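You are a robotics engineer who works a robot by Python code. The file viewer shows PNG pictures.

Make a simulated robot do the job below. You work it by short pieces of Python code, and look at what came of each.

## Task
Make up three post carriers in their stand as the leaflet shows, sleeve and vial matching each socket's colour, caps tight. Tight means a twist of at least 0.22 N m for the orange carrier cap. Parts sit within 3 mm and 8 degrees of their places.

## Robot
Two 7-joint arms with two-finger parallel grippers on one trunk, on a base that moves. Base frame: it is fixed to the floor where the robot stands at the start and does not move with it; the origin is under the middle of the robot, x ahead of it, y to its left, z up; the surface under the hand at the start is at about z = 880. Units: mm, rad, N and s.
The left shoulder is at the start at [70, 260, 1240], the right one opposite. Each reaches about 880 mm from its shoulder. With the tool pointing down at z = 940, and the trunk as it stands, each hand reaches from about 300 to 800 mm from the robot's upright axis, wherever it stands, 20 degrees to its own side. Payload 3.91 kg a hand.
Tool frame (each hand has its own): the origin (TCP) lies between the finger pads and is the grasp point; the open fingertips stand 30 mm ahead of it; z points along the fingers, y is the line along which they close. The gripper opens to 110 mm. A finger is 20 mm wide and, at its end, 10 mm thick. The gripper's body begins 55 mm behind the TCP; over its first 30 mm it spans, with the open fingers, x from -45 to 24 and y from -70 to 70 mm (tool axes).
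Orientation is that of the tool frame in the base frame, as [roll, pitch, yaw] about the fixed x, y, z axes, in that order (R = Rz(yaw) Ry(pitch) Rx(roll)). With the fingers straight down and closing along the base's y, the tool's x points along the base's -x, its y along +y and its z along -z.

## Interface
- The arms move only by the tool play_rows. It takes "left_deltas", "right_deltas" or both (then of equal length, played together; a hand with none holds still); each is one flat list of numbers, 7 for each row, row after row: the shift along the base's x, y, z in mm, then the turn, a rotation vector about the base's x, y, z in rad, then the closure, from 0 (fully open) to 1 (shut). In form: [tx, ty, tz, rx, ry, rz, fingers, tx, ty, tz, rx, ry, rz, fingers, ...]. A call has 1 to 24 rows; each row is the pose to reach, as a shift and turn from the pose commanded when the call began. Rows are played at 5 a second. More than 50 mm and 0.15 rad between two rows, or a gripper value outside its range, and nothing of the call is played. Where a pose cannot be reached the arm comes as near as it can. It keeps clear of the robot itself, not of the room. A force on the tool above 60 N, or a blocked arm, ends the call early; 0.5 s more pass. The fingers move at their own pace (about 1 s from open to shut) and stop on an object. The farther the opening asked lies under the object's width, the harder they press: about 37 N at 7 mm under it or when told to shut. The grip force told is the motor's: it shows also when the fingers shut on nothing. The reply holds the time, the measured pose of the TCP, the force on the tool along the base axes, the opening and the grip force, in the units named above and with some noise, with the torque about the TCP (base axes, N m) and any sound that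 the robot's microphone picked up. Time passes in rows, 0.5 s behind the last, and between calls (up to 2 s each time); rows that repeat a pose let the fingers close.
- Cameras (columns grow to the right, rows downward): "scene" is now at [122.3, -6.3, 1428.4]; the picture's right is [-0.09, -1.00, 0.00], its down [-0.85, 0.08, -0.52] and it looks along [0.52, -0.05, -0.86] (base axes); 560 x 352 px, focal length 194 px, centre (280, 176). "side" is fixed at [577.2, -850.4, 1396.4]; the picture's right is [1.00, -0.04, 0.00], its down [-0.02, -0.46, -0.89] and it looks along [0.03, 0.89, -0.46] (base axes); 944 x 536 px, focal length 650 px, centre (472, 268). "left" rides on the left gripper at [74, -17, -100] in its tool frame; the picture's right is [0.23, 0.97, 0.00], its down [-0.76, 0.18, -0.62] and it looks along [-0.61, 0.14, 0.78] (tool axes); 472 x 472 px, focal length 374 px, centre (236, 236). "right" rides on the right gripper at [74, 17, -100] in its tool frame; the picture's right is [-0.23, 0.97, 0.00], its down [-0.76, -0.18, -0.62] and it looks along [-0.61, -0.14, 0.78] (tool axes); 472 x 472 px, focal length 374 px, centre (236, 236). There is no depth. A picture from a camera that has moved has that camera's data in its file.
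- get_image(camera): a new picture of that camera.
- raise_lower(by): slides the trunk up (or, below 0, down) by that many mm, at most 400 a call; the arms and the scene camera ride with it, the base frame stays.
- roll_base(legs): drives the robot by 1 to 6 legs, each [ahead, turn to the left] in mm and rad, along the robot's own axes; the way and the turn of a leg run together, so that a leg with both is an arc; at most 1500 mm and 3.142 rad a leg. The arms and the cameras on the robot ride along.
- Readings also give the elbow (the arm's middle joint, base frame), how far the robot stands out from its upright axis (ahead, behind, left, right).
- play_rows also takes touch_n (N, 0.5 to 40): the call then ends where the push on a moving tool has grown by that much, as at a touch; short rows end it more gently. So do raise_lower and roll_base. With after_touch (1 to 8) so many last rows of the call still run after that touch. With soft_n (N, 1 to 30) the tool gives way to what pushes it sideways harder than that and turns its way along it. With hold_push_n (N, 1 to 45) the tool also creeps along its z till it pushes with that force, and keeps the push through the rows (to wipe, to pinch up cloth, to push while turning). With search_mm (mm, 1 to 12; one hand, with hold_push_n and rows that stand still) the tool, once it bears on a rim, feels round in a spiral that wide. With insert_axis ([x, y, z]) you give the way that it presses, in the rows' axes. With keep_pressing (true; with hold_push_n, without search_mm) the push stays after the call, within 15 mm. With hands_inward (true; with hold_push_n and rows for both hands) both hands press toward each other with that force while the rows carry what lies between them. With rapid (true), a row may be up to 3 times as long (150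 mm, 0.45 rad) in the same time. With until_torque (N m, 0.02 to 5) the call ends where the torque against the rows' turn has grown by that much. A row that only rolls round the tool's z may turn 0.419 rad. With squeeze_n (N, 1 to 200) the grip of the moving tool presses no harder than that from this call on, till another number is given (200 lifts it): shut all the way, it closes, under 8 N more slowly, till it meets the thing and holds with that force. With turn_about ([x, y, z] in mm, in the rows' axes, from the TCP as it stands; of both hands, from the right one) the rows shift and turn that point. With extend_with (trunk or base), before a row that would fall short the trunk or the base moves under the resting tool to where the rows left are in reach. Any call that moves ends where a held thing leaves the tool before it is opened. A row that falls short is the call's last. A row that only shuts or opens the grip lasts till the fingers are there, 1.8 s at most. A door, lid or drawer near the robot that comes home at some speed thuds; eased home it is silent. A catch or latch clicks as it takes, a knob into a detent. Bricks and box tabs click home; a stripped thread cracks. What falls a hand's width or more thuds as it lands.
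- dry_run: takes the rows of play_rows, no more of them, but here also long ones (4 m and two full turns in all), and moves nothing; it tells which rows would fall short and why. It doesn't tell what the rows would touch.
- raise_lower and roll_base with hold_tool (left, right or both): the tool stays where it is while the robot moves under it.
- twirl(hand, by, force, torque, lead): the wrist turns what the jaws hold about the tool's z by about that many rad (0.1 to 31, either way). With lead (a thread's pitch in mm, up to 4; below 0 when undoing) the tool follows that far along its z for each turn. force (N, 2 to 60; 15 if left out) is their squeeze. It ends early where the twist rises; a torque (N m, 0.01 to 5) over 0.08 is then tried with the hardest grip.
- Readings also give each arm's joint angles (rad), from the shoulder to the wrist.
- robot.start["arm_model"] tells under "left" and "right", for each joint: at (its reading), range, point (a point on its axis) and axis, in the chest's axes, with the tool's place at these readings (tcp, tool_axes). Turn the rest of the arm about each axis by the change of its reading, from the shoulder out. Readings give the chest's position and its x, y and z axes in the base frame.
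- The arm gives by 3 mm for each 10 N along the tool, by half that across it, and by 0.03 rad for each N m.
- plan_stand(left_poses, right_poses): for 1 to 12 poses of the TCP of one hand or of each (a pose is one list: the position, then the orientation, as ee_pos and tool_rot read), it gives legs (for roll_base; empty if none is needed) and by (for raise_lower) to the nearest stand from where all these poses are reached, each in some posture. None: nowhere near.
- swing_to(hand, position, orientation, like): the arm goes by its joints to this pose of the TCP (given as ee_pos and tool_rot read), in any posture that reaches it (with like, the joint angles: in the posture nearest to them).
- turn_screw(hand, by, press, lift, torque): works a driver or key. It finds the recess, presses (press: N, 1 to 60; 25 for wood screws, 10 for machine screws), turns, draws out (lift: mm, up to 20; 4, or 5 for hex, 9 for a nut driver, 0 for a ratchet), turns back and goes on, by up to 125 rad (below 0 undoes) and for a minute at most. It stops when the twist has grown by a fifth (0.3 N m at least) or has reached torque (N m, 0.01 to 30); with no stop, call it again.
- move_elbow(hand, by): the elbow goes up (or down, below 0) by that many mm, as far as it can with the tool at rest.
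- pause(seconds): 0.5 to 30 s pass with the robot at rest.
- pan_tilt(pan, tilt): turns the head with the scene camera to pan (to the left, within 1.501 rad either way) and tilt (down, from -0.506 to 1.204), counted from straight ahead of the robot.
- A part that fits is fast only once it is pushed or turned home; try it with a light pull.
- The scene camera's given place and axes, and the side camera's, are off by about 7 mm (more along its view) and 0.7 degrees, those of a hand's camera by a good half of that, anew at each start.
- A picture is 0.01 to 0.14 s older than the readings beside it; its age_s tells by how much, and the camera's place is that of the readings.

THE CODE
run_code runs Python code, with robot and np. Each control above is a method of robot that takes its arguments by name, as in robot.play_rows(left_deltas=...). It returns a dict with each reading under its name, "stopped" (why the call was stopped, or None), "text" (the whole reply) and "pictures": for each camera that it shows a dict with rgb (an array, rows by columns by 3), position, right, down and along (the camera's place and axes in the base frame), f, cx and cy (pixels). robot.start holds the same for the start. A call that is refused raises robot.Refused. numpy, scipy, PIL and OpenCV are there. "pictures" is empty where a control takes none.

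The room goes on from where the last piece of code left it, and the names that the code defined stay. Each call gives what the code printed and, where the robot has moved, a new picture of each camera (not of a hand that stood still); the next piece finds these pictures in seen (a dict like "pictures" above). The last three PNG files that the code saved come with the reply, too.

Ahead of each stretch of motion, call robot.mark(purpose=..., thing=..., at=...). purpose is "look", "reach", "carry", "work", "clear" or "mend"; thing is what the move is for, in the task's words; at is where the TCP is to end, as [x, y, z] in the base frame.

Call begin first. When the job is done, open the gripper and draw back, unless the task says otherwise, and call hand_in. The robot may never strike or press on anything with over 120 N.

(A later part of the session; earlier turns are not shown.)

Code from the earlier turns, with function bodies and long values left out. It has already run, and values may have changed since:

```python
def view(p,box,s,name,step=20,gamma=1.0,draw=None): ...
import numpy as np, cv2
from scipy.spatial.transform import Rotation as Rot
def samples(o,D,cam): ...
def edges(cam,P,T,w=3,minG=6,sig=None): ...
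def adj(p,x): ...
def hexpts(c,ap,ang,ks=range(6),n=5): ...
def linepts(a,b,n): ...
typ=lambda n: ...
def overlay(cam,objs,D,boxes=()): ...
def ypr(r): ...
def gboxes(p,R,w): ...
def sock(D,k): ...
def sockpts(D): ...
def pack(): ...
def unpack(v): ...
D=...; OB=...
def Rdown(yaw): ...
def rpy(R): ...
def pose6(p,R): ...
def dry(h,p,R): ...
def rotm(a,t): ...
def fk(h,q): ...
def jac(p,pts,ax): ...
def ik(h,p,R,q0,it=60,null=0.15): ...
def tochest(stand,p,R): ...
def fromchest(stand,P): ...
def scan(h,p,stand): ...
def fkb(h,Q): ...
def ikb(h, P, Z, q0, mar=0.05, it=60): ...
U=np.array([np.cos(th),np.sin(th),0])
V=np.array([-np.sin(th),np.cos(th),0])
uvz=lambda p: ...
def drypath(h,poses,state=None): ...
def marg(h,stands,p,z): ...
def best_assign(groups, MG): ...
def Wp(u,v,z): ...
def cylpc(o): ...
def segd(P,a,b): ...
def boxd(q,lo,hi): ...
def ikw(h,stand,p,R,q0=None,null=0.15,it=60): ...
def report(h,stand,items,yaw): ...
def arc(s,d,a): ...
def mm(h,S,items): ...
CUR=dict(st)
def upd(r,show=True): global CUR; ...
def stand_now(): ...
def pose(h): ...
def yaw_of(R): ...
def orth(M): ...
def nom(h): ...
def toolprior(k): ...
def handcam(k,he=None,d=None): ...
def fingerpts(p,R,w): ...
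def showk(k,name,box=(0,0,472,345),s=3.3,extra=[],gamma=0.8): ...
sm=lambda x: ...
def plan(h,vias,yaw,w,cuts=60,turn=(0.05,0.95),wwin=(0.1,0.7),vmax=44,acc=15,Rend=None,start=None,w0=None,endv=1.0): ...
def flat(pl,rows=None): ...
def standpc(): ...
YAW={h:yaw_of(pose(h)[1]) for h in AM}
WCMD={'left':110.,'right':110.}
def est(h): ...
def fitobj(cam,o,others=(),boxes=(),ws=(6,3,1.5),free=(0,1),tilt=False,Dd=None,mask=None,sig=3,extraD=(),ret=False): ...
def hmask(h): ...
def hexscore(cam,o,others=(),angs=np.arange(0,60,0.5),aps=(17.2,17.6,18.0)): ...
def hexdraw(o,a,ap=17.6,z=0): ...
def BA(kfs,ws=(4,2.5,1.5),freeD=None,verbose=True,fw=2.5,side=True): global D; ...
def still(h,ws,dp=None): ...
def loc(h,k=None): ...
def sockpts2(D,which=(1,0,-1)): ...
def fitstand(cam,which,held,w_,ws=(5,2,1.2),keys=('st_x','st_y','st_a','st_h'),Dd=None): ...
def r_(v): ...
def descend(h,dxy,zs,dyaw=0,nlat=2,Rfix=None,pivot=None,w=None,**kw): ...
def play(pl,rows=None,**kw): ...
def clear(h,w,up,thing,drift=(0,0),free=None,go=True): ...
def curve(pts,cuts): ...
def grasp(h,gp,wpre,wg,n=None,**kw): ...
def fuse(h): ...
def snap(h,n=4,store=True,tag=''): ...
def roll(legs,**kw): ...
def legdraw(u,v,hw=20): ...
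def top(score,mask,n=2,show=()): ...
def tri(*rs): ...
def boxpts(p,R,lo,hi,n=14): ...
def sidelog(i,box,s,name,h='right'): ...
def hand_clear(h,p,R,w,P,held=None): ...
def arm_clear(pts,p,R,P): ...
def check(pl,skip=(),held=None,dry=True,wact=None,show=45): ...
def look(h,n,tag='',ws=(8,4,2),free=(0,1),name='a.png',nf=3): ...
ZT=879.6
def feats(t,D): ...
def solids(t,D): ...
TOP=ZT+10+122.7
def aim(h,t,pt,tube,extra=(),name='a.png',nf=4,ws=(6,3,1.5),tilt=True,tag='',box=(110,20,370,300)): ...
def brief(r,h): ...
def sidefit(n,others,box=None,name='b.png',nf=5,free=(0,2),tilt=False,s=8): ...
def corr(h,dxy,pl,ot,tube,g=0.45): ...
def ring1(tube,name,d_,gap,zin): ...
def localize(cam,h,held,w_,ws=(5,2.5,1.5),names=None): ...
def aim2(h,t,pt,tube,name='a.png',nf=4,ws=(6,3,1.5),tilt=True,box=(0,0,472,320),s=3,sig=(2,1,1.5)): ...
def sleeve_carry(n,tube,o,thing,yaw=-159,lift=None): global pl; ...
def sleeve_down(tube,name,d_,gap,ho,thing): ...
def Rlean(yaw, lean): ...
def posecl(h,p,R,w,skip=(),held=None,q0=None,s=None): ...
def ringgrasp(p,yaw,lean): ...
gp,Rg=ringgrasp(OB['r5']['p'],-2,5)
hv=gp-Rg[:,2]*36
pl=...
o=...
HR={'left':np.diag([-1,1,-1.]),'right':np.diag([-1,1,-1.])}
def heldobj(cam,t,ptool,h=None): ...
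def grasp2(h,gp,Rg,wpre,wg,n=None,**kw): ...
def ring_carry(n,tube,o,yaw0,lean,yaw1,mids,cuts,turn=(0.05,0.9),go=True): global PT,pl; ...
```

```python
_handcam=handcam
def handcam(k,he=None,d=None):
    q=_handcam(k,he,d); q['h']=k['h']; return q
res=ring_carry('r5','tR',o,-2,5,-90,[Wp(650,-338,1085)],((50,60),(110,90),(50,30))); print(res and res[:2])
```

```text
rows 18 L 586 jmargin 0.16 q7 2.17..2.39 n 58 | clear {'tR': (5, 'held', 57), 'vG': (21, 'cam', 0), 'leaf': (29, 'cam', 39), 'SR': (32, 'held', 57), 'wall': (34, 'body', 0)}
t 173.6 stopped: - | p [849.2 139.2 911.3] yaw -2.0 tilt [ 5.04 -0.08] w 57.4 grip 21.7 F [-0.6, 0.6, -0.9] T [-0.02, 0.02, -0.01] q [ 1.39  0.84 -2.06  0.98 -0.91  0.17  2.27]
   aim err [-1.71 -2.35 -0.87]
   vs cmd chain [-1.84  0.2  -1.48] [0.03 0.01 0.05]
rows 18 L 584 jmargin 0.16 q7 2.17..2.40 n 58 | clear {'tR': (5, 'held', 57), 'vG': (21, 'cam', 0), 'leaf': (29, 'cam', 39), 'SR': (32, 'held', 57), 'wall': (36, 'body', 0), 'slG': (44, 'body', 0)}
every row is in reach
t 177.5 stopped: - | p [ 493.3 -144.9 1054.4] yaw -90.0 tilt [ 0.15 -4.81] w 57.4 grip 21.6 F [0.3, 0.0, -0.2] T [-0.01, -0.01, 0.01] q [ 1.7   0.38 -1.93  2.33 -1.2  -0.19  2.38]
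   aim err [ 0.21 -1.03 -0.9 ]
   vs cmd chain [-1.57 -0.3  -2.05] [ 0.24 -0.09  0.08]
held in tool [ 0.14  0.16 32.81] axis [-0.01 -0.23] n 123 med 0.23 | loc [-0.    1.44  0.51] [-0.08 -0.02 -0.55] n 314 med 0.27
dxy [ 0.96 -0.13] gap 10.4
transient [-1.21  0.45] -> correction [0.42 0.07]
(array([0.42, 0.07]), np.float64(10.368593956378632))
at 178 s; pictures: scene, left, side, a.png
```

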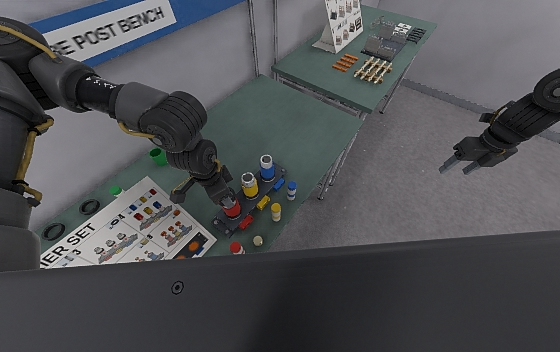

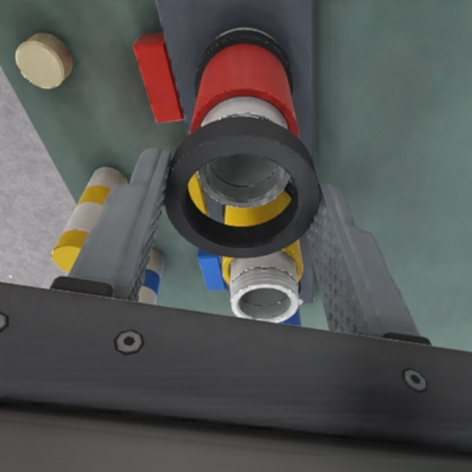

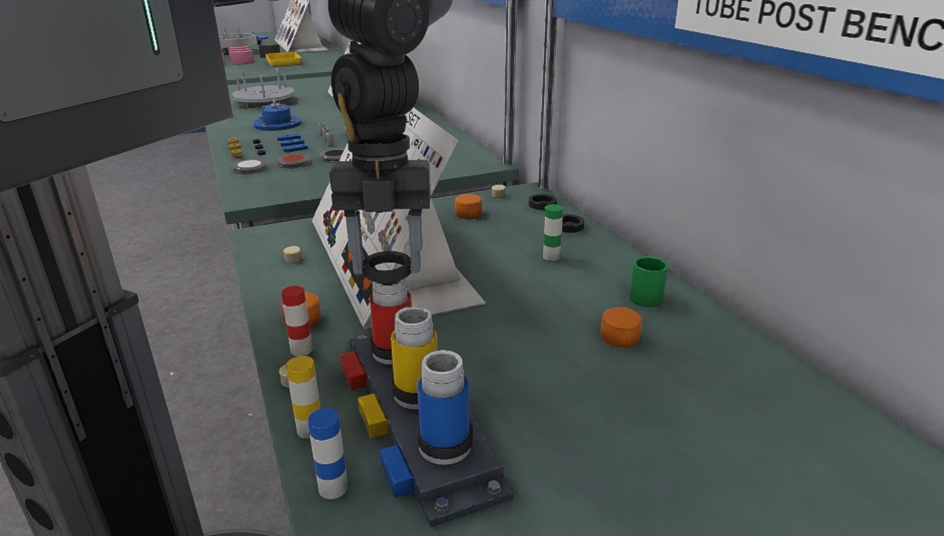

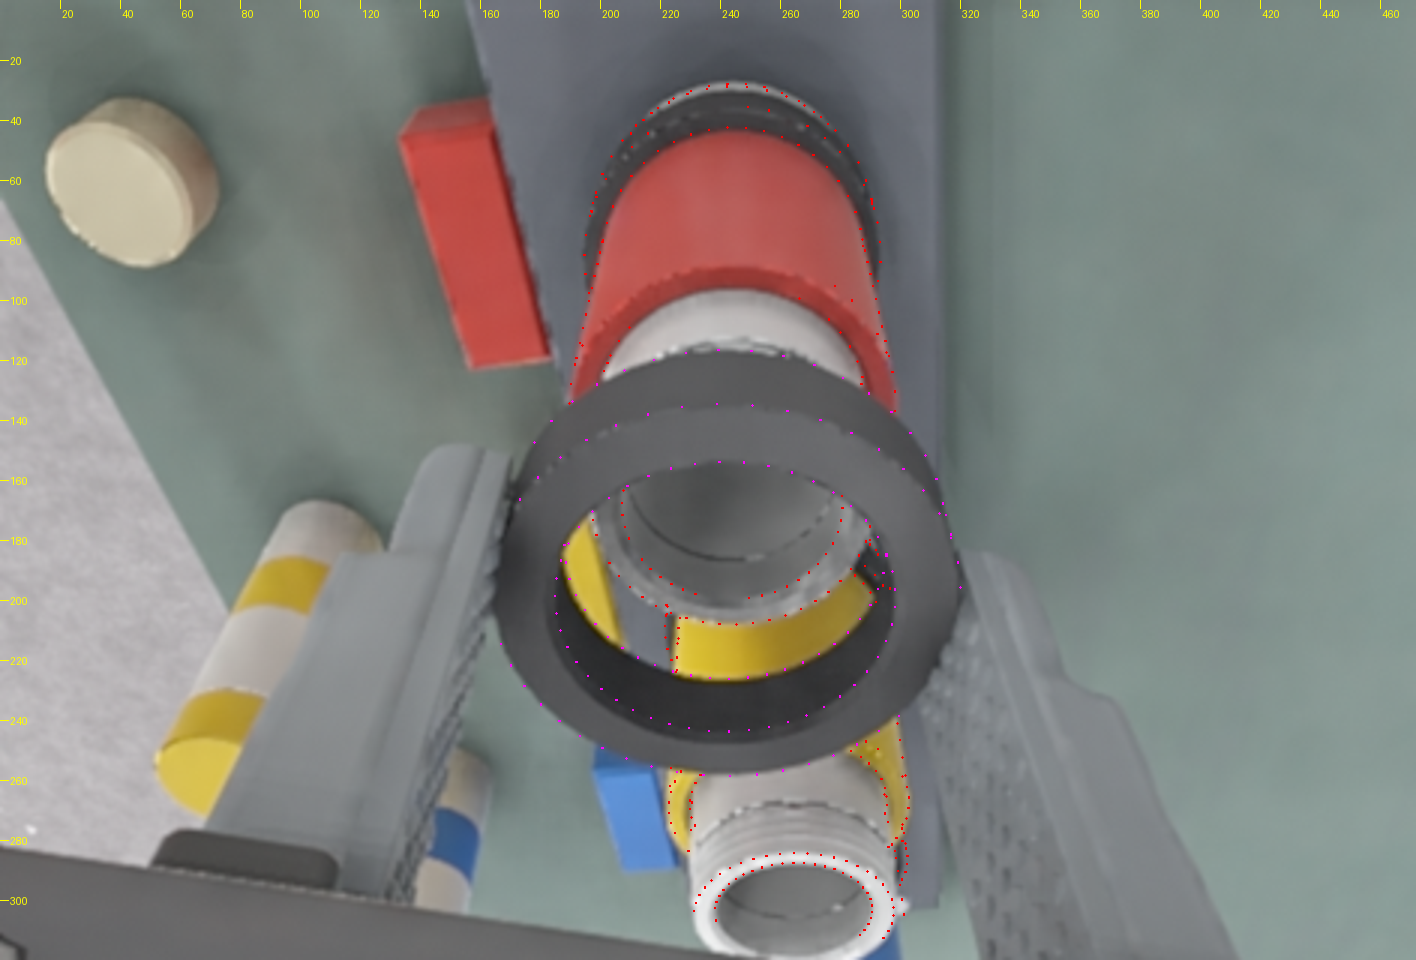

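```python
def ring_down(tube,name,d_,gap,ho,up=52):
    tot=gap+122.7-34.5-59.8
    zs=[gap*0.2,gap*0.5,gap-1,gap+3,gap+8,gap+13,gap+18,tot-6,tot-3,tot-1,tot+0.5,tot+2,tot+3.5,tot+5]
    z_before=est('left')[0][2]; r=descend('left',d_,zs,touch_n=4)
    k,c=fuse('left'); went=z_before-c['p'][2]
    print('went down %.1f of %.1f'%(went,tot))
    if abs(went-tot)>3.5: return False
    clear('left',73,up,'black ring'); OB[name]=dict(t='ring',p=OB[tube]['p']+[0,0,94.3],dz=104.3)
    return True
print(ring_down('tR','ringR2',*res))
if 'ringR2' in OB:
    o=sidefit('ringR2',['tB','tY','SY','SB','tR','SR'],(345,255,455,395),s=6)
```

```text
t 180.4 stopped: stopped in row 12 (left hand): the force on the tool changed by as much as was asked; the comma | p [ 494.1 -143.9 1019. ] yaw -90.0 tilt [ 0.15 -4.81] w 57.4 grip 21.9 F [0.0, 0.6, 1.0] T [0.02, -0.01, 0.04] q [ 1.61  0.38 -1.96  2.27 -1.19 -0.27  2.31]
   aim err [1.01 0.53 8.21]
went down 35.4 of 38.8
t 182.5 stopped: - | p [ 494.5 -143.9 1072.4] yaw -90.0 tilt [ 0.15 -4.81] w 72.6 grip 0.1 F [-0.1, 0.1, 0.2] T [0.0, 0.02, 0.01] q [ 1.73  0.39 -1.9   2.34 -1.22 -0.14  2.39]
   aim err [ 0.52 -0.31  1.2 ]
   vs cmd chain [0.4 0.  1.4] [-0. -0.  0.]
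True
side fit ringR2 d [0.61 0.   2.48] z 986.2 n 86 med 0.24
at 182 s; pictures: scene, left, side, b.png
```

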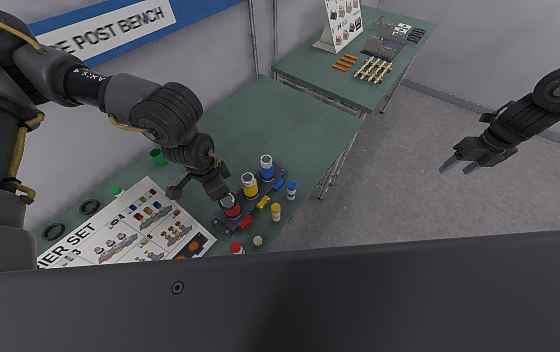

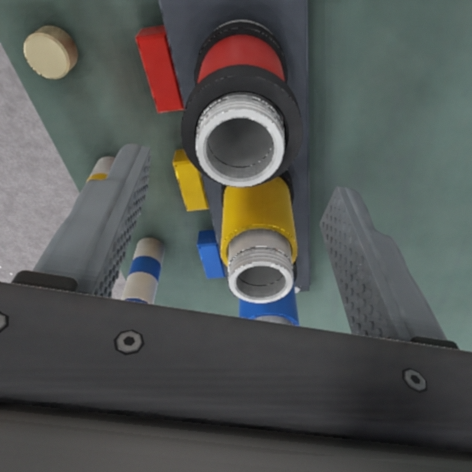

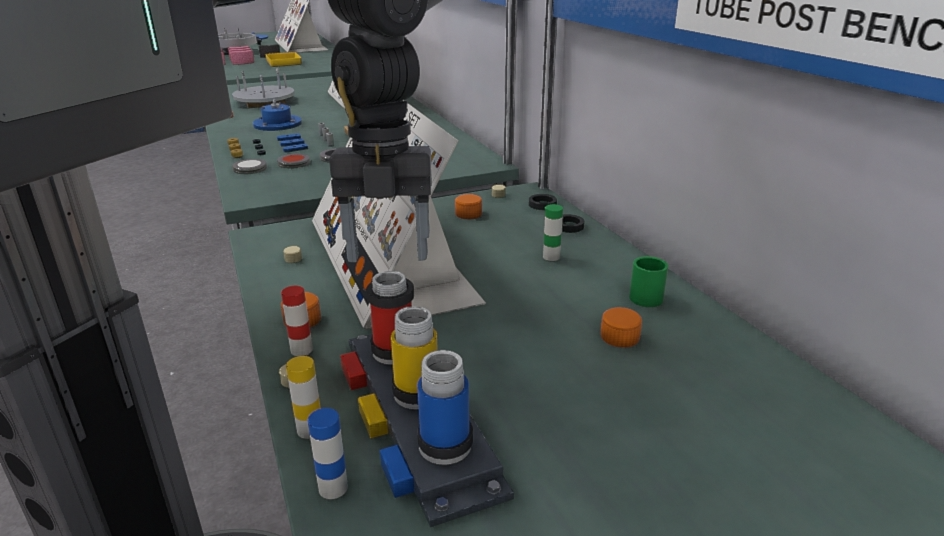

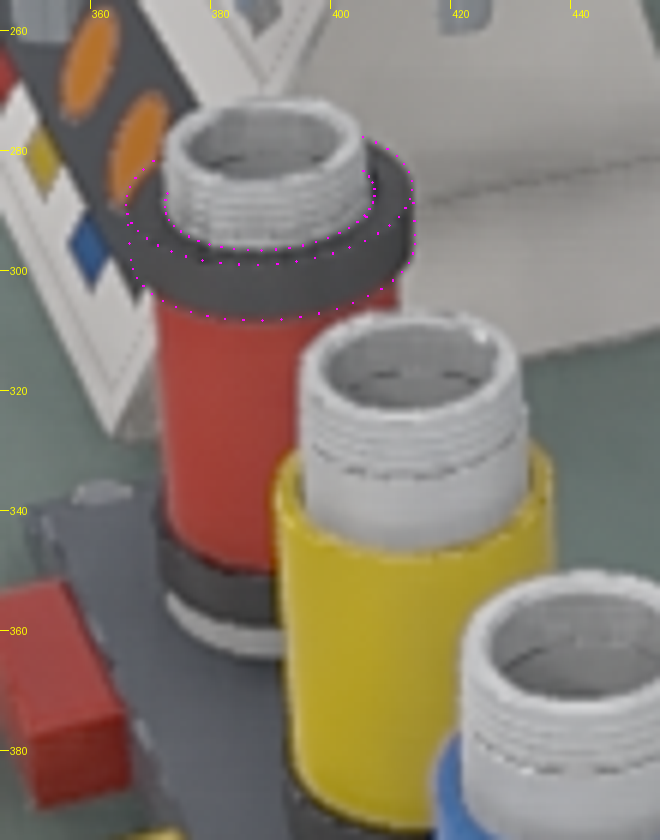

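```python
k=snap('left',4,tag='over ringR2'); c=loc('left'); bx=gboxes(c['p'],c['R'],k['w'])
oth=[OB[n] for n in('tR','SR','ringR1','ringR2','tY','SY')]
ot=fitobj(c,OB['tR'],others=oth[1:],boxes=bx,mask=hmask('left'),ws=(5,2.5,1.5),free=(0,1,2)); print('tube',ot['p']-OB['tR']['p'],ot['rms'])
sh=ot['p']-OB['tR']['p']; oth2=[dict(o_,p=o_['p']+sh) for o_ in oth]
o2=fitobj(c,oth2[3],others=oth2[:3],boxes=bx,ws=(4,2,1.5),free=(0,1,2),sig=(0.5,0.5,3)); print('ring rel',o2['p']-ot['p'],o2['rms'])
view(c,(150,0,330,220),5,'a.png',gamma=0.7,draw=overlay(c,[ot,o2],D,bx))
OB['ringR2']['p']=OB['tR']['p']+[0,0,95.5]
gp,Rg=ringgrasp(OB['r3']['p'],0,10); hv=gp-Rg[:,2]*36
for vias,cuts in [([Wp(680,-320,1085),Wp(770,-90,1075),gp-Rg[:,2]*70+[0,0,50],hv],((130,110),(100,60),(50,50))),([Wp(700,-315,1085),gp-Rg[:,2]*80+[0,0,60]-U*10,hv],((150,150),(90,60)))]:
    pl=plan('left',vias,0,80,cuts=cuts,turn=(0.0,0.85),Rend=Rg)
    print(check(pl))
print(np.array([uvz(r_[0]) for r_ in pl['rows']]))
```

```text
tube [ 0.5  -0.27  1.11] 0.261731686537678
ring rel [ 0.57 -0.6  95.02] 0.2969755129022458
rows 20 L 676 jmargin 0.23 q7 2.13..2.39 n 67 | clear {'leaf': (15, 'cam', 15), 'r3': (28, 'fing', 66), 'tR': (31, 'fing', 2), 'wall': (43, 'body', 66), 'ringR2': (44, 'fing', 1), 'r4': (44, 'fing', 66)}
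every row is in reach
14.792317511791737
rows 20 L 675 jmargin 0.23 q7 2.13..2.39 n 67 | clear {'leaf': (14, 'cam', 16), 'r3': (28, 'fing', 66), 'tR': (31, 'fing', 2), 'wall': (43, 'body', 66), 'ringR2': (44, 'fing', 1), 'r4': (44, 'fing', 66)}
every row is in reach
13.736530245410002
[[ 417. -311. 1073.]
 [ 439. -312. 1074.]
 [ 475. -312. 1075.]
 [ 518. -313. 1077.]
 [ 561. -313. 1079.]
 [ 603. -309. 1080.]
 [ 638. -299. 1080.]
 [ 672. -282. 1080.]
 [ 700. -261. 1078.]
 [ 724. -233. 1076.]
 [ 744. -199. 1073.]
 [ 761. -161. 1068.]
 [ 776. -121. 1064.]
 [ 792.  -81. 1060.]
 [ 808.  -44. 1051.]
 [ 820.  -18. 1034.]
 [ 830.   -5. 1008.]
 [ 836.   -4.  977.]
 [ 839.   -5.  955.]
 [ 840.   -5.  948.]]
at 182 s; pictures: scene, side, a.png
```

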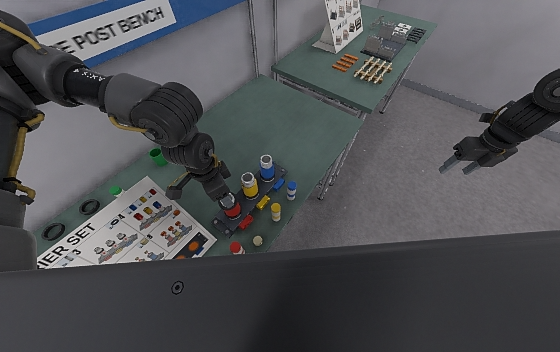

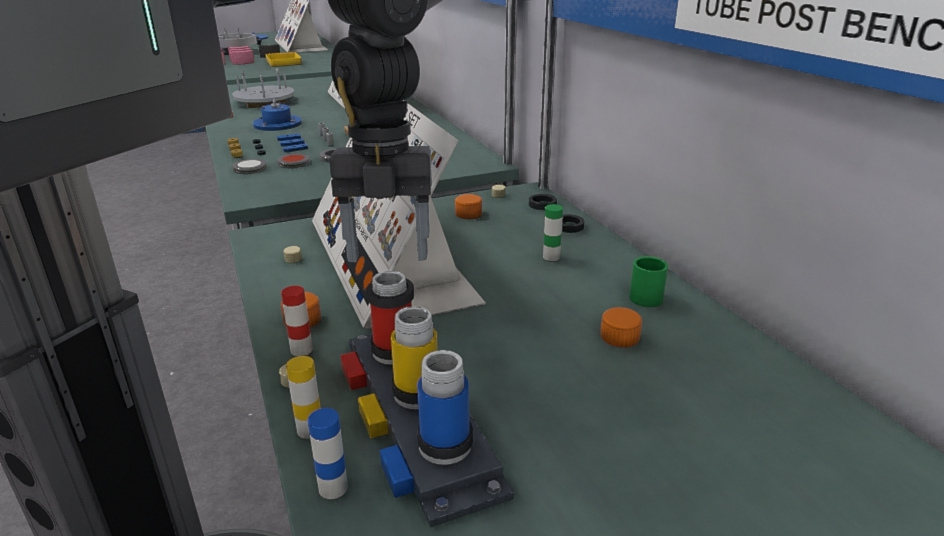

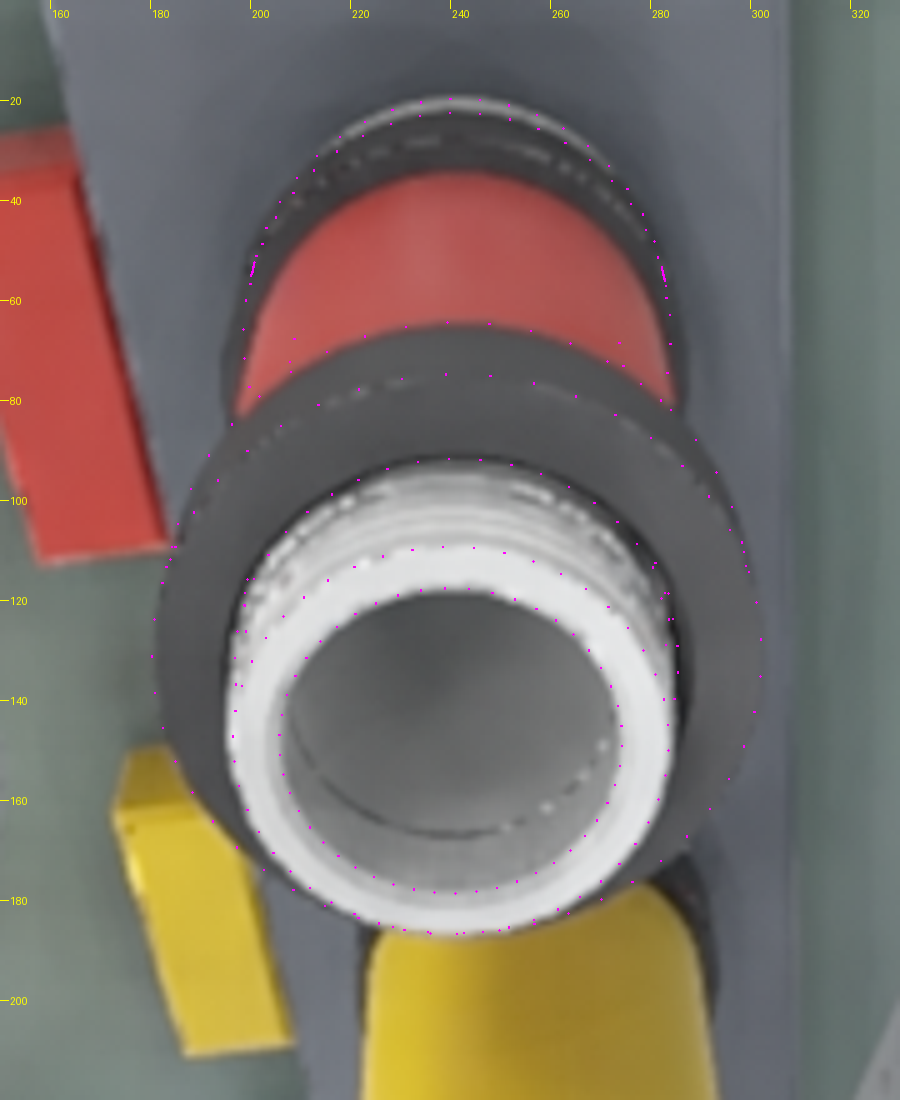

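```python
OB['ringR2']['p']=OB['tR']['p']+[0,0,95.0]
pl=plan('left',[Wp(690,-345,1100),gp-Rg[:,2]*80+[0,0,60]-U*10,hv],0,80,cuts=((150,150),(90,60)),turn=(0.0,0.85),Rend=Rg)
if check(pl)>22:
    robot.mark(purpose='reach',thing='black ring',at=gp.tolist())
    r=play(pl)
    k,c,o=look('left','r3',free=(0,1,2))
```

```text
rows 21 L 695 jmargin 0.24 q7 2.13..2.39 n 69 | clear {'leaf': (26, 'cam', 15), 'r3': (28, 'fing', 68), 'tR': (32, 'fing', 1), 'wall': (43, 'body', 68), 'r4': (44, 'fing', 68), 'ringR2': (45, 'fing', 0)}
every row is in reach
t 187.1 stopped: - | p [786.2 296.4 948. ] yaw -0.1 tilt [10.15  0.19] w 79.3 grip 0.1 F [-0.2, -1.0, -0.1] T [0.02, -0.03, 0.0] q [ 1.52  1.3  -2.14  1.35 -0.82  0.02  2.15]
   aim err [-0.13  0.23 -0.14]
   vs cmd chain [0.01 0.29 1.2 ] [ 0.23 -0.27 -0.08]
r3 [798.91 297.23 879.  ] n 146 med 0.17 vs map [ 1.64  1.06 -0.44] in tool [-0.01 -0.78 69.89]
at 187 s; pictures: scene, left, side, a.png
```

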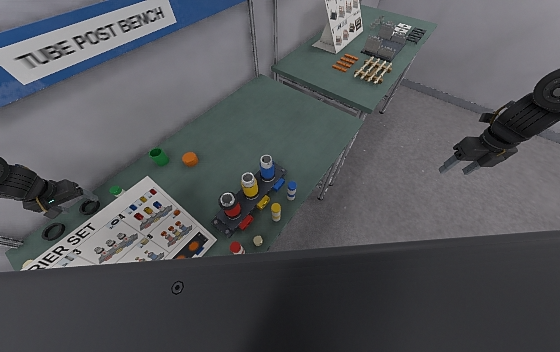

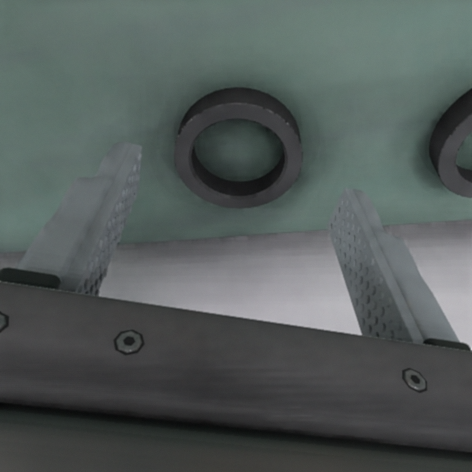

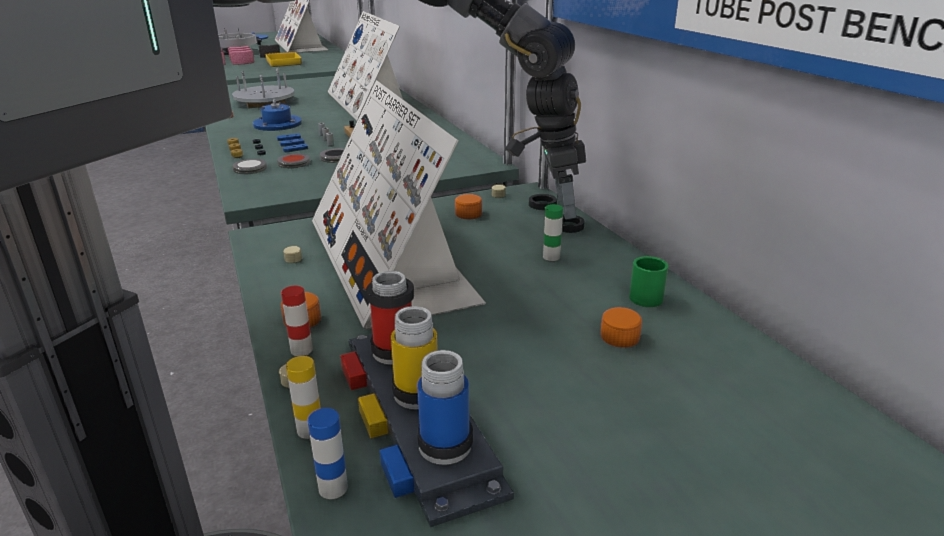

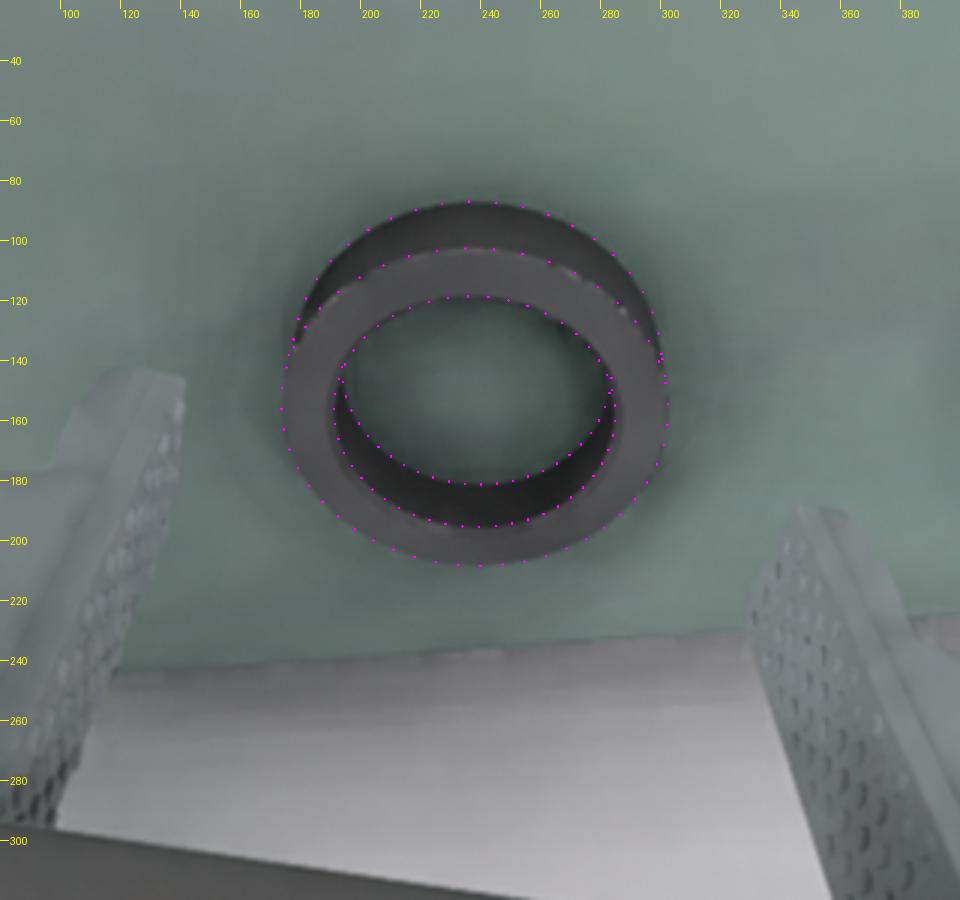

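```python
def ring_carry(n,tube,o,yaw0,lean,yaw1,mids,cuts,turn=(0.05,0.9),go=True,lift=(0,0,70),minc=20):
    global pl,PT
    gp,Rg=ringgrasp(o['p'],yaw0,lean); gp[2]+=0.5*(o['p'][2]-ZT); Re=Rlean(yaw1,lean)
    PT=Rg.T@(np.r_[o['p'][:2],0.5*(ZT+o['p'][2])]-gp)
    hover=np.r_[OB[tube]['p'][:2],TOP+10]-Re@PT
    vias=lambda p:[p+lift[0]*U+lift[1]*V+[0,0,lift[2]]]+list(mids)+[hover+[0,0,42],hover]
    pl=plan('left',vias(gp),yaw1,53,cuts=cuts,w0=53,start=(gp,Rg),Rend=Re,turn=turn)
    if check(pl,skip=(n,tube,'S'+tube[1]),held=(30,18,35+lean*0.4),wact=58,dry=False)<=minc or not go or len(pl['rows'])>24: return
    r=grasp2('left',gp,Rg,70,53); k,c=fuse('left')
    HR['left']=c['R'].T@Rot.from_euler('z',np.radians(yaw0)).as_matrix()
    Re=Rot.from_euler('z',np.radians(yaw1-yaw_of(c['R']))).as_matrix()@c['R']
    pl=plan('left',vias(c['p']),yaw1,53,cuts=cuts,w0=53,Rend=Re,turn=turn)
    if check(pl,skip=(n,),held=(30,18,35+lean*0.4),wact=58)>1 and 55<r['left_width']<60.5:
        robot.mark(purpose='carry',thing='black ring',at=(hover-[0,0,37]).tolist())
        r=play(pl); OB.pop(n)
        dxy,gap,ho,ot=aim2('left','ring',PT,tube); return corr('left',dxy,pl,ot,tube),gap,ho
res=ring_carry('r3','tY',o,0,10,-95,[Wp(700,-320,1095)],((90,80),(140,130),(50,30)),lift=(-30,0,135)); print(res and res[:2])
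```

```text
rows 22 L 763 jmargin 0.26 q7 1.94..2.16 n 76 | clear {'wall': (36, 'body', 0), 'leaf': (41, 'cam', 57), 'ringR2': (41, 'held', 75), 'r4': (43, 'fing', 0), 'tB': (44, 'held', 75)}
t 189.5 stopped: - | p [792.8 295.9 910.8] yaw -0.0 tilt [ 9.92 -0.04] w 57.0 grip 17.4 F [-0.6, -0.5, 1.3] T [-0.02, 0.01, 0.0] q [ 1.4   1.23 -2.14  1.24 -0.71  0.07  2.16]
   aim err [-1.42 -1.33 -1.59]
   vs cmd chain [-1.09  0.38 -0.61] [ 0.12 -0.18 -0.12]
rows 22 L 763 jmargin 0.26 q7 1.94..2.15 n 76 | clear {'tY': (2, 'held', 75), 'SY': (28, 'held', 75), 'wall': (37, 'body', 0), 'leaf': (41, 'cam', 57), 'ringR2': (41, 'held', 75), 'r4': (43, 'fing', 0), 'tB': (44, 'held', 75), 'vG': (45, 'held', 20)}
every row is in reach
t 194.2 stopped: - | p [ 524.  -232.2 1052.3] yaw -94.9 tilt [-0.75 -9.83] w 57.0 grip 18.2 F [-0.3, -0.3, -0.2] T [0.01, -0.02, -0.03] q [ 1.69  0.3  -1.92  2.03 -1.09 -0.12  2.1 ]
   aim err [-2.75 -1.53 -3.09]
   vs cmd chain [-2.69 -0.35 -2.63] [-0.15 -0.23  0.03]
held in tool [ 1.37  0.17 32.85] axis [-0.03 -0.21] n 126 med 0.24 | loc [-2.3  -0.3   0.15] [-0.02 -0.01  0.63] n 298 med 0.25
dxy [2.95 0.52] gap 8.3
transient [-3.22 -0.87] -> correction [1.5  0.13]
(array([1.5 , 0.13]), np.float64(8.332404187752687))
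at 194 s; pictures: scene, left, side, a.png
```

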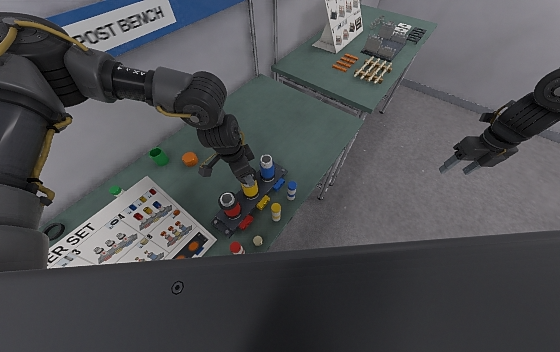

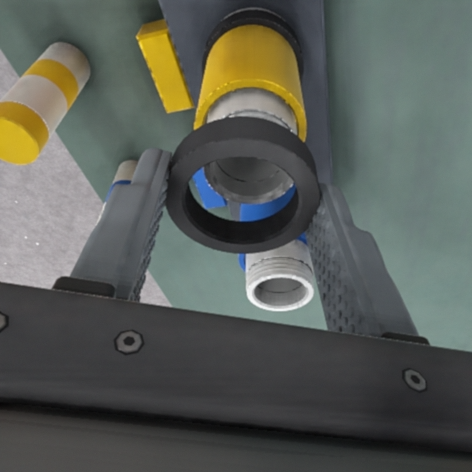

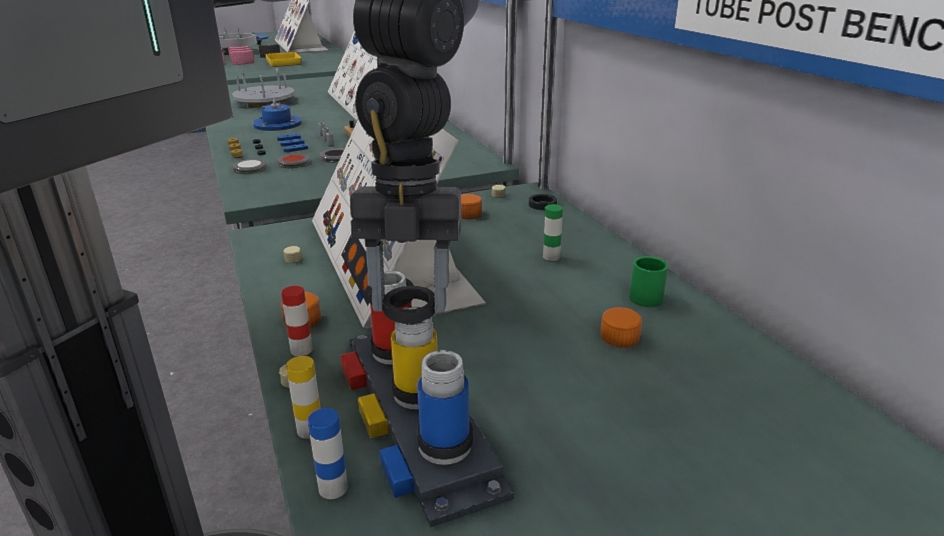

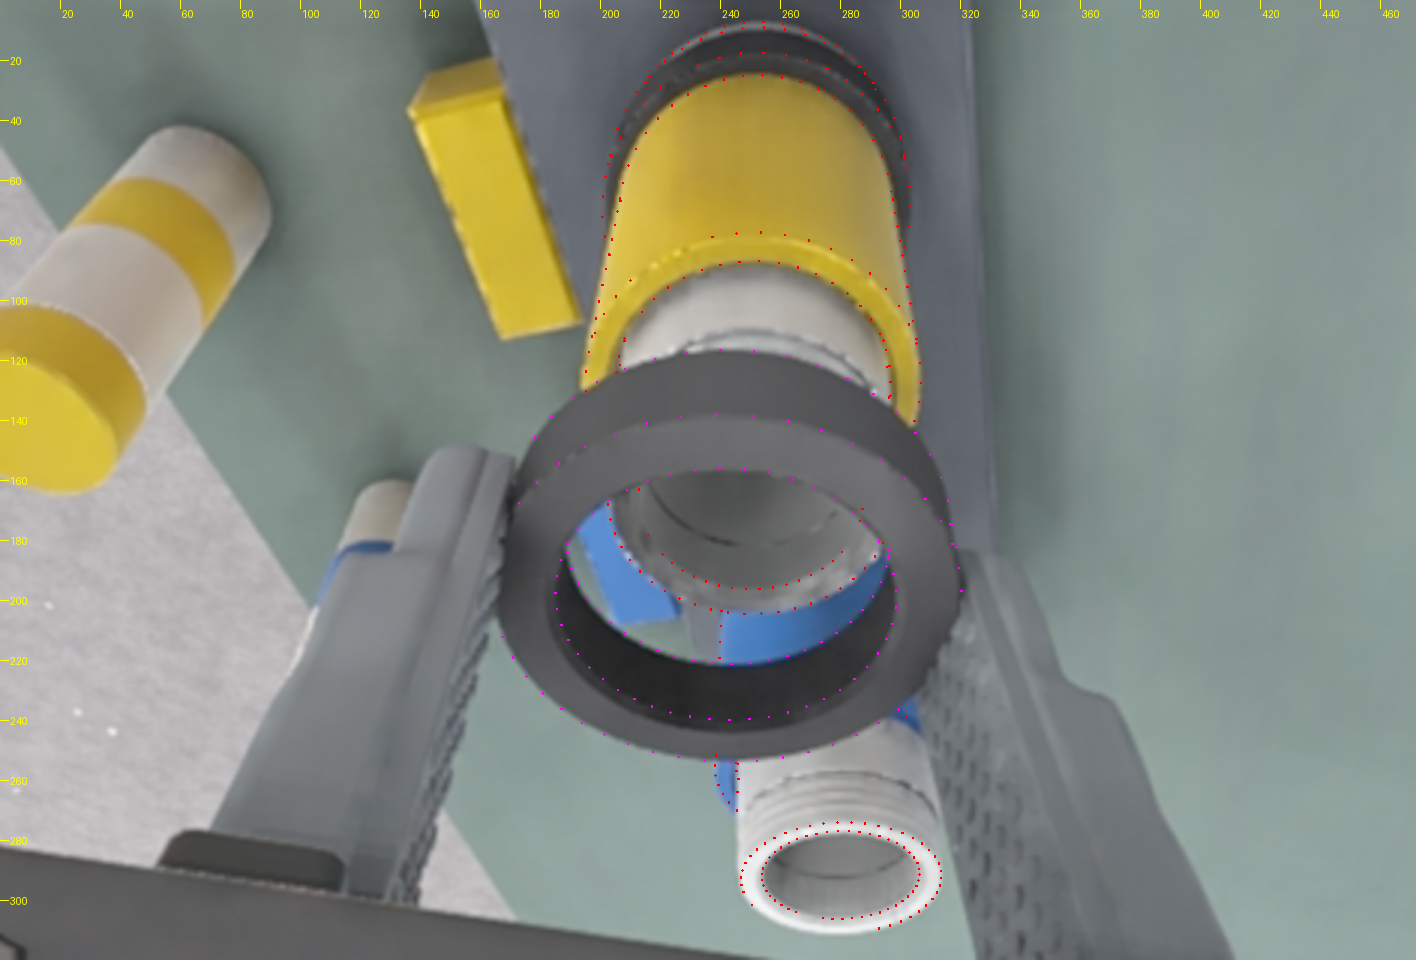

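```python
def ring_down(tube,name,d_,gap,ho,up=52):
    tot=gap+122.7-95.3
    zs=[gap*0.2,gap*0.5,gap-1,gap+3,gap+8,gap+13,gap+18,tot-6,tot-3,tot-1,tot+0.5,tot+2,tot+3.5,tot+5]
    z_before=est('left')[0][2]; r=descend('left',d_,zs,touch_n=4)
    k,c=fuse('left'); went=z_before-c['p'][2]
    print('went down %.1f of %.1f'%(went,tot))
    if abs(went-tot)>4: return False
    clear('left',73,up,'black ring'); OB[name]=dict(t='ring',p=OB[tube]['p']+[0,0,95],dz=105)
    return True
def ringcheck(tube,name):
    s=tube[1]; k=snap('left',4,tag='over '+name); c=loc('left'); bx=gboxes(c['p'],c['R'],k['w'])
    oth=[OB[n] for n in(tube,'S'+s,'ring'+s+'1',name)]
    ot=fitobj(c,OB[tube],others=oth[1:],boxes=bx,mask=hmask('left'),ws=(5,2.5,1.5),free=(0,1,2)); print('tube',ot['p']-OB[tube]['p'],ot['rms'])
    sh=ot['p']-OB[tube]['p']; oth2=[dict(o_,p=o_['p']+sh) for o_ in oth]
    o2=fitobj(c,oth2[3],others=oth2[:3],boxes=bx,ws=(4,2,1.5),free=(0,1,2),sig=(0.5,0.5,3)); print('ring rel',o2['p']-ot['p'],o2['rms'])
    view(c,(150,0,330,220),4,'a.png',gamma=0.7,draw=overlay(c,[ot,o2],D,bx))
print(ring_down('tY','ringY2',np.array([1.9,0.25]),res[1],res[2]))
if 'ringY2' in OB: ringcheck('tY','ringY2')
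```

```text
t 197.2 stopped: stopped in row 13 (left hand): the force on the tool changed by as much as was asked; the comma | p [ 527.9 -233.8 1018.6] yaw -94.9 tilt [-0.75 -9.83] w 57.0 grip 18.0 F [-0.5, 0.1, 0.3] T [0.02, 0.06, -0.01] q [ 1.61  0.3  -1.94  1.98 -1.07 -0.18  2.03]
   aim err [ 1.26 -2.71  6.47]
went down 33.9 of 35.7
t 199.1 stopped: - | p [ 527.8 -230.1 1069.9] yaw -94.9 tilt [-0.74 -9.72] w 72.7 grip 0.1 F [0.1, 0.8, 0.2] T [-0.02, 0.0, -0.02] q [ 1.71  0.31 -1.88  2.04 -1.13 -0.09  2.1 ]
   aim err [-0.42  2.63 -1.09]
   vs cmd chain [-0.1  3.7 -0.7] [ 0.11 -0.01 -0.  ]
True
tube [1.41 1.06 0.11] 0.29711688745027665
ring rel [ 0.49 -0.91 95.89] 0.32856770080748776
at 199 s; pictures: scene, left, side, a.png
```

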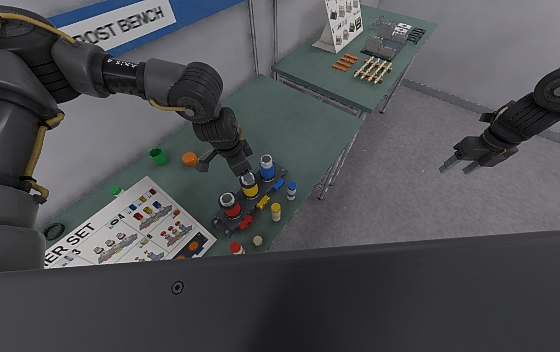

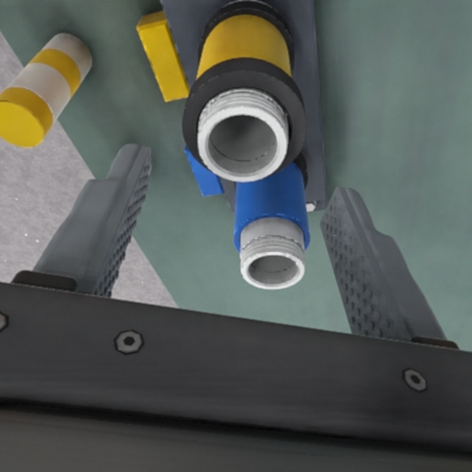

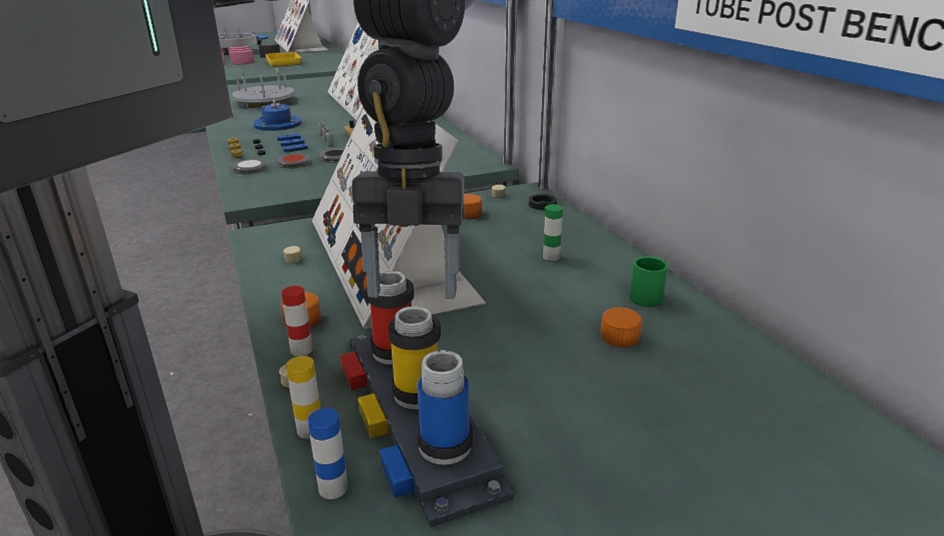

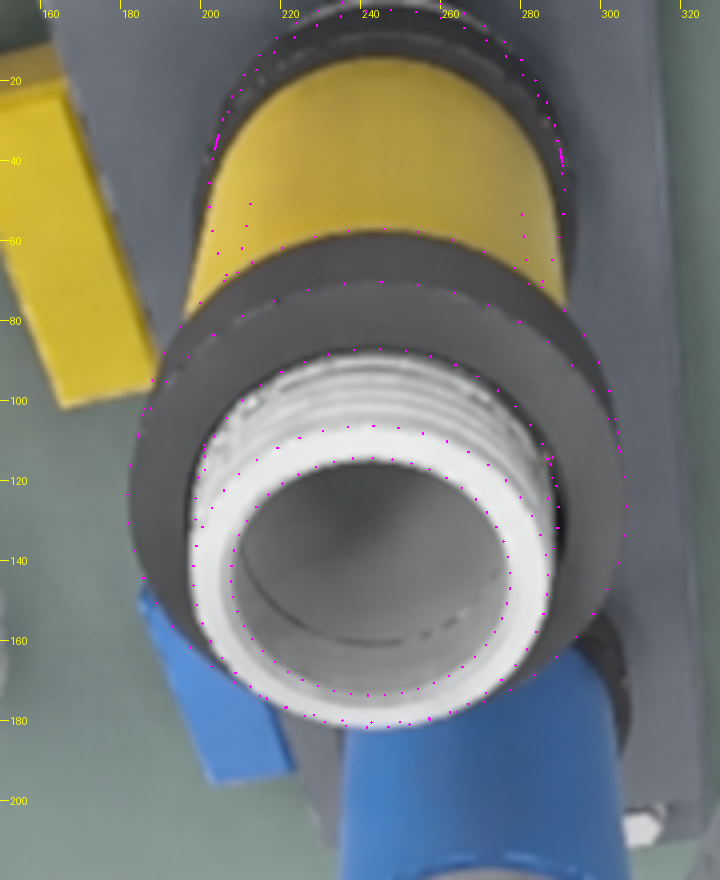

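```python
OB['ringY2']['p']=OB['tY']['p']+[0,0,95.4]
gp,Rg=ringgrasp(OB['r4']['p']+[1.5,1,0],5,11); hv=gp-Rg[:,2]*36
pl=plan('left',[Wp(700,-325,1092),gp-Rg[:,2]*80+[0,0,60]-U*12,hv],5,80,cuts=((150,150),(90,60)),turn=(0.0,0.85),Rend=Rg,vmax=46)
if check(pl)>20 and len(pl['rows'])<=24:
    robot.mark(purpose='reach',thing='black ring',at=gp.tolist())
    r=play(pl)
    k,c,o=look('left','r4',free=(0,1,2))
```

```text
rows 22 L 816 jmargin 0.21 q7 1.95..2.13 n 81 | clear {'wall': (17, 'body', 80), 'r4': (27, 'fing', 80), 'tY': (30, 'fing', 2), 'leaf': (30, 'cam', 16), 'ringY2': (41, 'fing', 0)}
every row is in reach
at 199 s; pictures: scene, side
```

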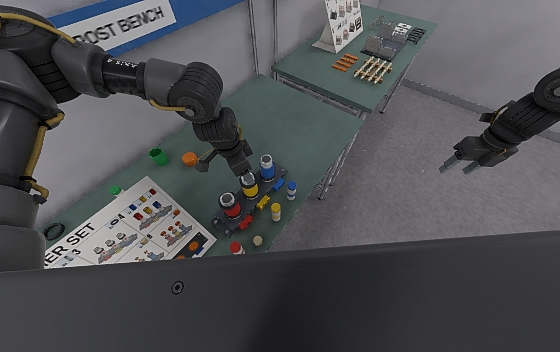

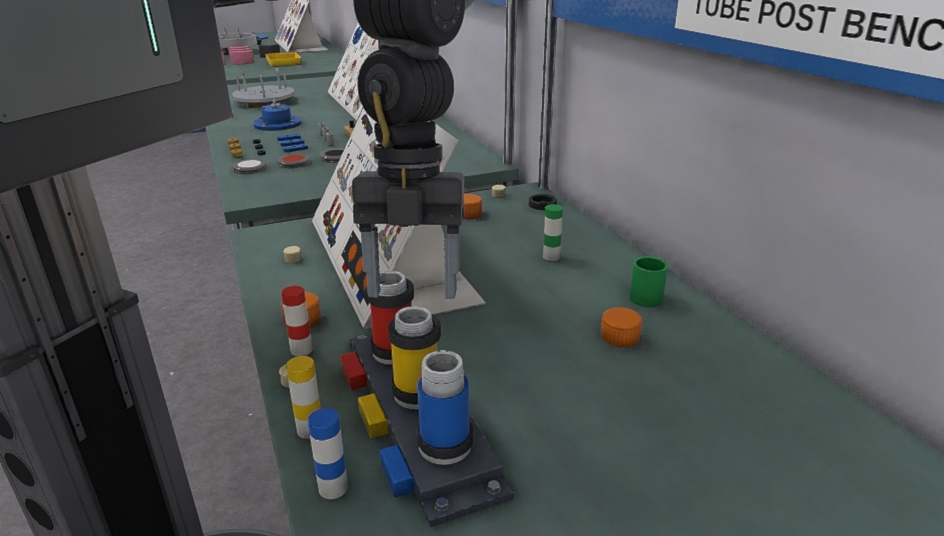

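```python
for yw in (15,21,28,35):
  for ln in (11,14):
    gp,Rg=ringgrasp(OB['r4']['p']+[1.5,1,0],yw,ln)
    q0=np.array(CUR['left_joint angles'])
    print(yw,ln,[ (lambda a:(np.round(a[0][6],2),round(a[2],2),a[3]))(posecl('left',gp-Rg[:,2]*d,Rg,w,skip=('r4',),q0=q0)) for d,w in((0,70),(36,80))])
```

```text
15 11 [(np.float64(2.22), np.float64(0.5), {'wall': (19, 'body')}), (np.float64(2.19), np.float64(0.5), {'wall': (25, 'body')})]
15 14 [(np.float64(2.24), np.float64(0.5), {'wall': (23, 'body')}), (np.float64(2.2), np.float64(0.5), {'wall': (31, 'body')})]
21 11 [(np.float64(2.33), np.float64(0.5), {'wall': (25, 'body')}), (np.float64(2.3), np.float64(0.5), {'wall': (31, 'body')})]
21 14 [(np.float64(2.35), np.float64(0.5), {'wall': (29, 'body')}), (np.float64(2.32), np.float64(0.5), {'wall': (38, 'body')})]
28 11 [(np.float64(2.45), np.float64(0.51), {'wall': (32, 'body')}), (np.float64(2.43), np.float64(0.51), {'wall': (39, 'body')})]
28 14 [(np.float64(2.47), np.float64(0.51), {'wall': (37, 'body')}), (np.float64(2.45), np.float64(0.51), {})]
35 11 [(np.float64(2.57), np.float64(0.43), {'plugC': (40, 'fing'), 'wall': (33, 'body')}), (np.float64(2.56), np.float64(0.45), {'wall': (39, 'body')})]
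35 14 [(np.float64(2.6), np.float64(0.4), {'plugC': (39, 'fing'), 'wall': (37, 'body')}), (np.float64(2.58), np.float64(0.42), {})]
at 199 s; pictures: none, as the robot has not moved
```

```python
gp,Rg=ringgrasp(OB['r4']['p']+[1.5,1,0],27,11); hv=gp-Rg[:,2]*36
pl=plan('left',[Wp(705,-330,1092),gp-Rg[:,2]*80+[0,0,60]-U*12,hv],27,80,cuts=((150,150),(90,60)),turn=(0.0,0.85),Rend=Rg,vmax=46)
if check(pl)>20 and len(pl['rows'])<=24:
    robot.mark(purpose='reach',thing='black ring',at=gp.tolist())
    r=play(pl)
    k,c,o=look('left','r4',free=(0,1,2))
```

```text
rows 22 L 815 jmargin 0.17 q7 2.10..2.51 n 81 | clear {'r4': (28, 'fing', 80), 'tY': (30, 'fing', 2), 'leaf': (32, 'cam', 18), 'wall': (38, 'body', 80), 'ringY2': (41, 'fing', 0)}
every row is in reach
t 203.9 stopped: - | p [754.1 403.3 949.8] yaw 26.8 tilt [9.75 4.69] w 80.2 grip 0.1 F [-1.0, -0.5, -0.5] T [0.01, 0.01, 0.03] q [ 1.49  1.46 -2.11  1.28 -0.84  0.02  2.41]
   aim err [ 2.19 -1.53  1.78]
   vs cmd chain [2.74 2.71 0.86] [-0.24  0.03 -0.26]
r4 [763.57 410.76 879.17] n 138 med 0.16 vs map [ 2.43  1.46 -0.26] in tool [ 1.98  2.12 70.97]
at 204 s; pictures: scene, left, side, a.png
```

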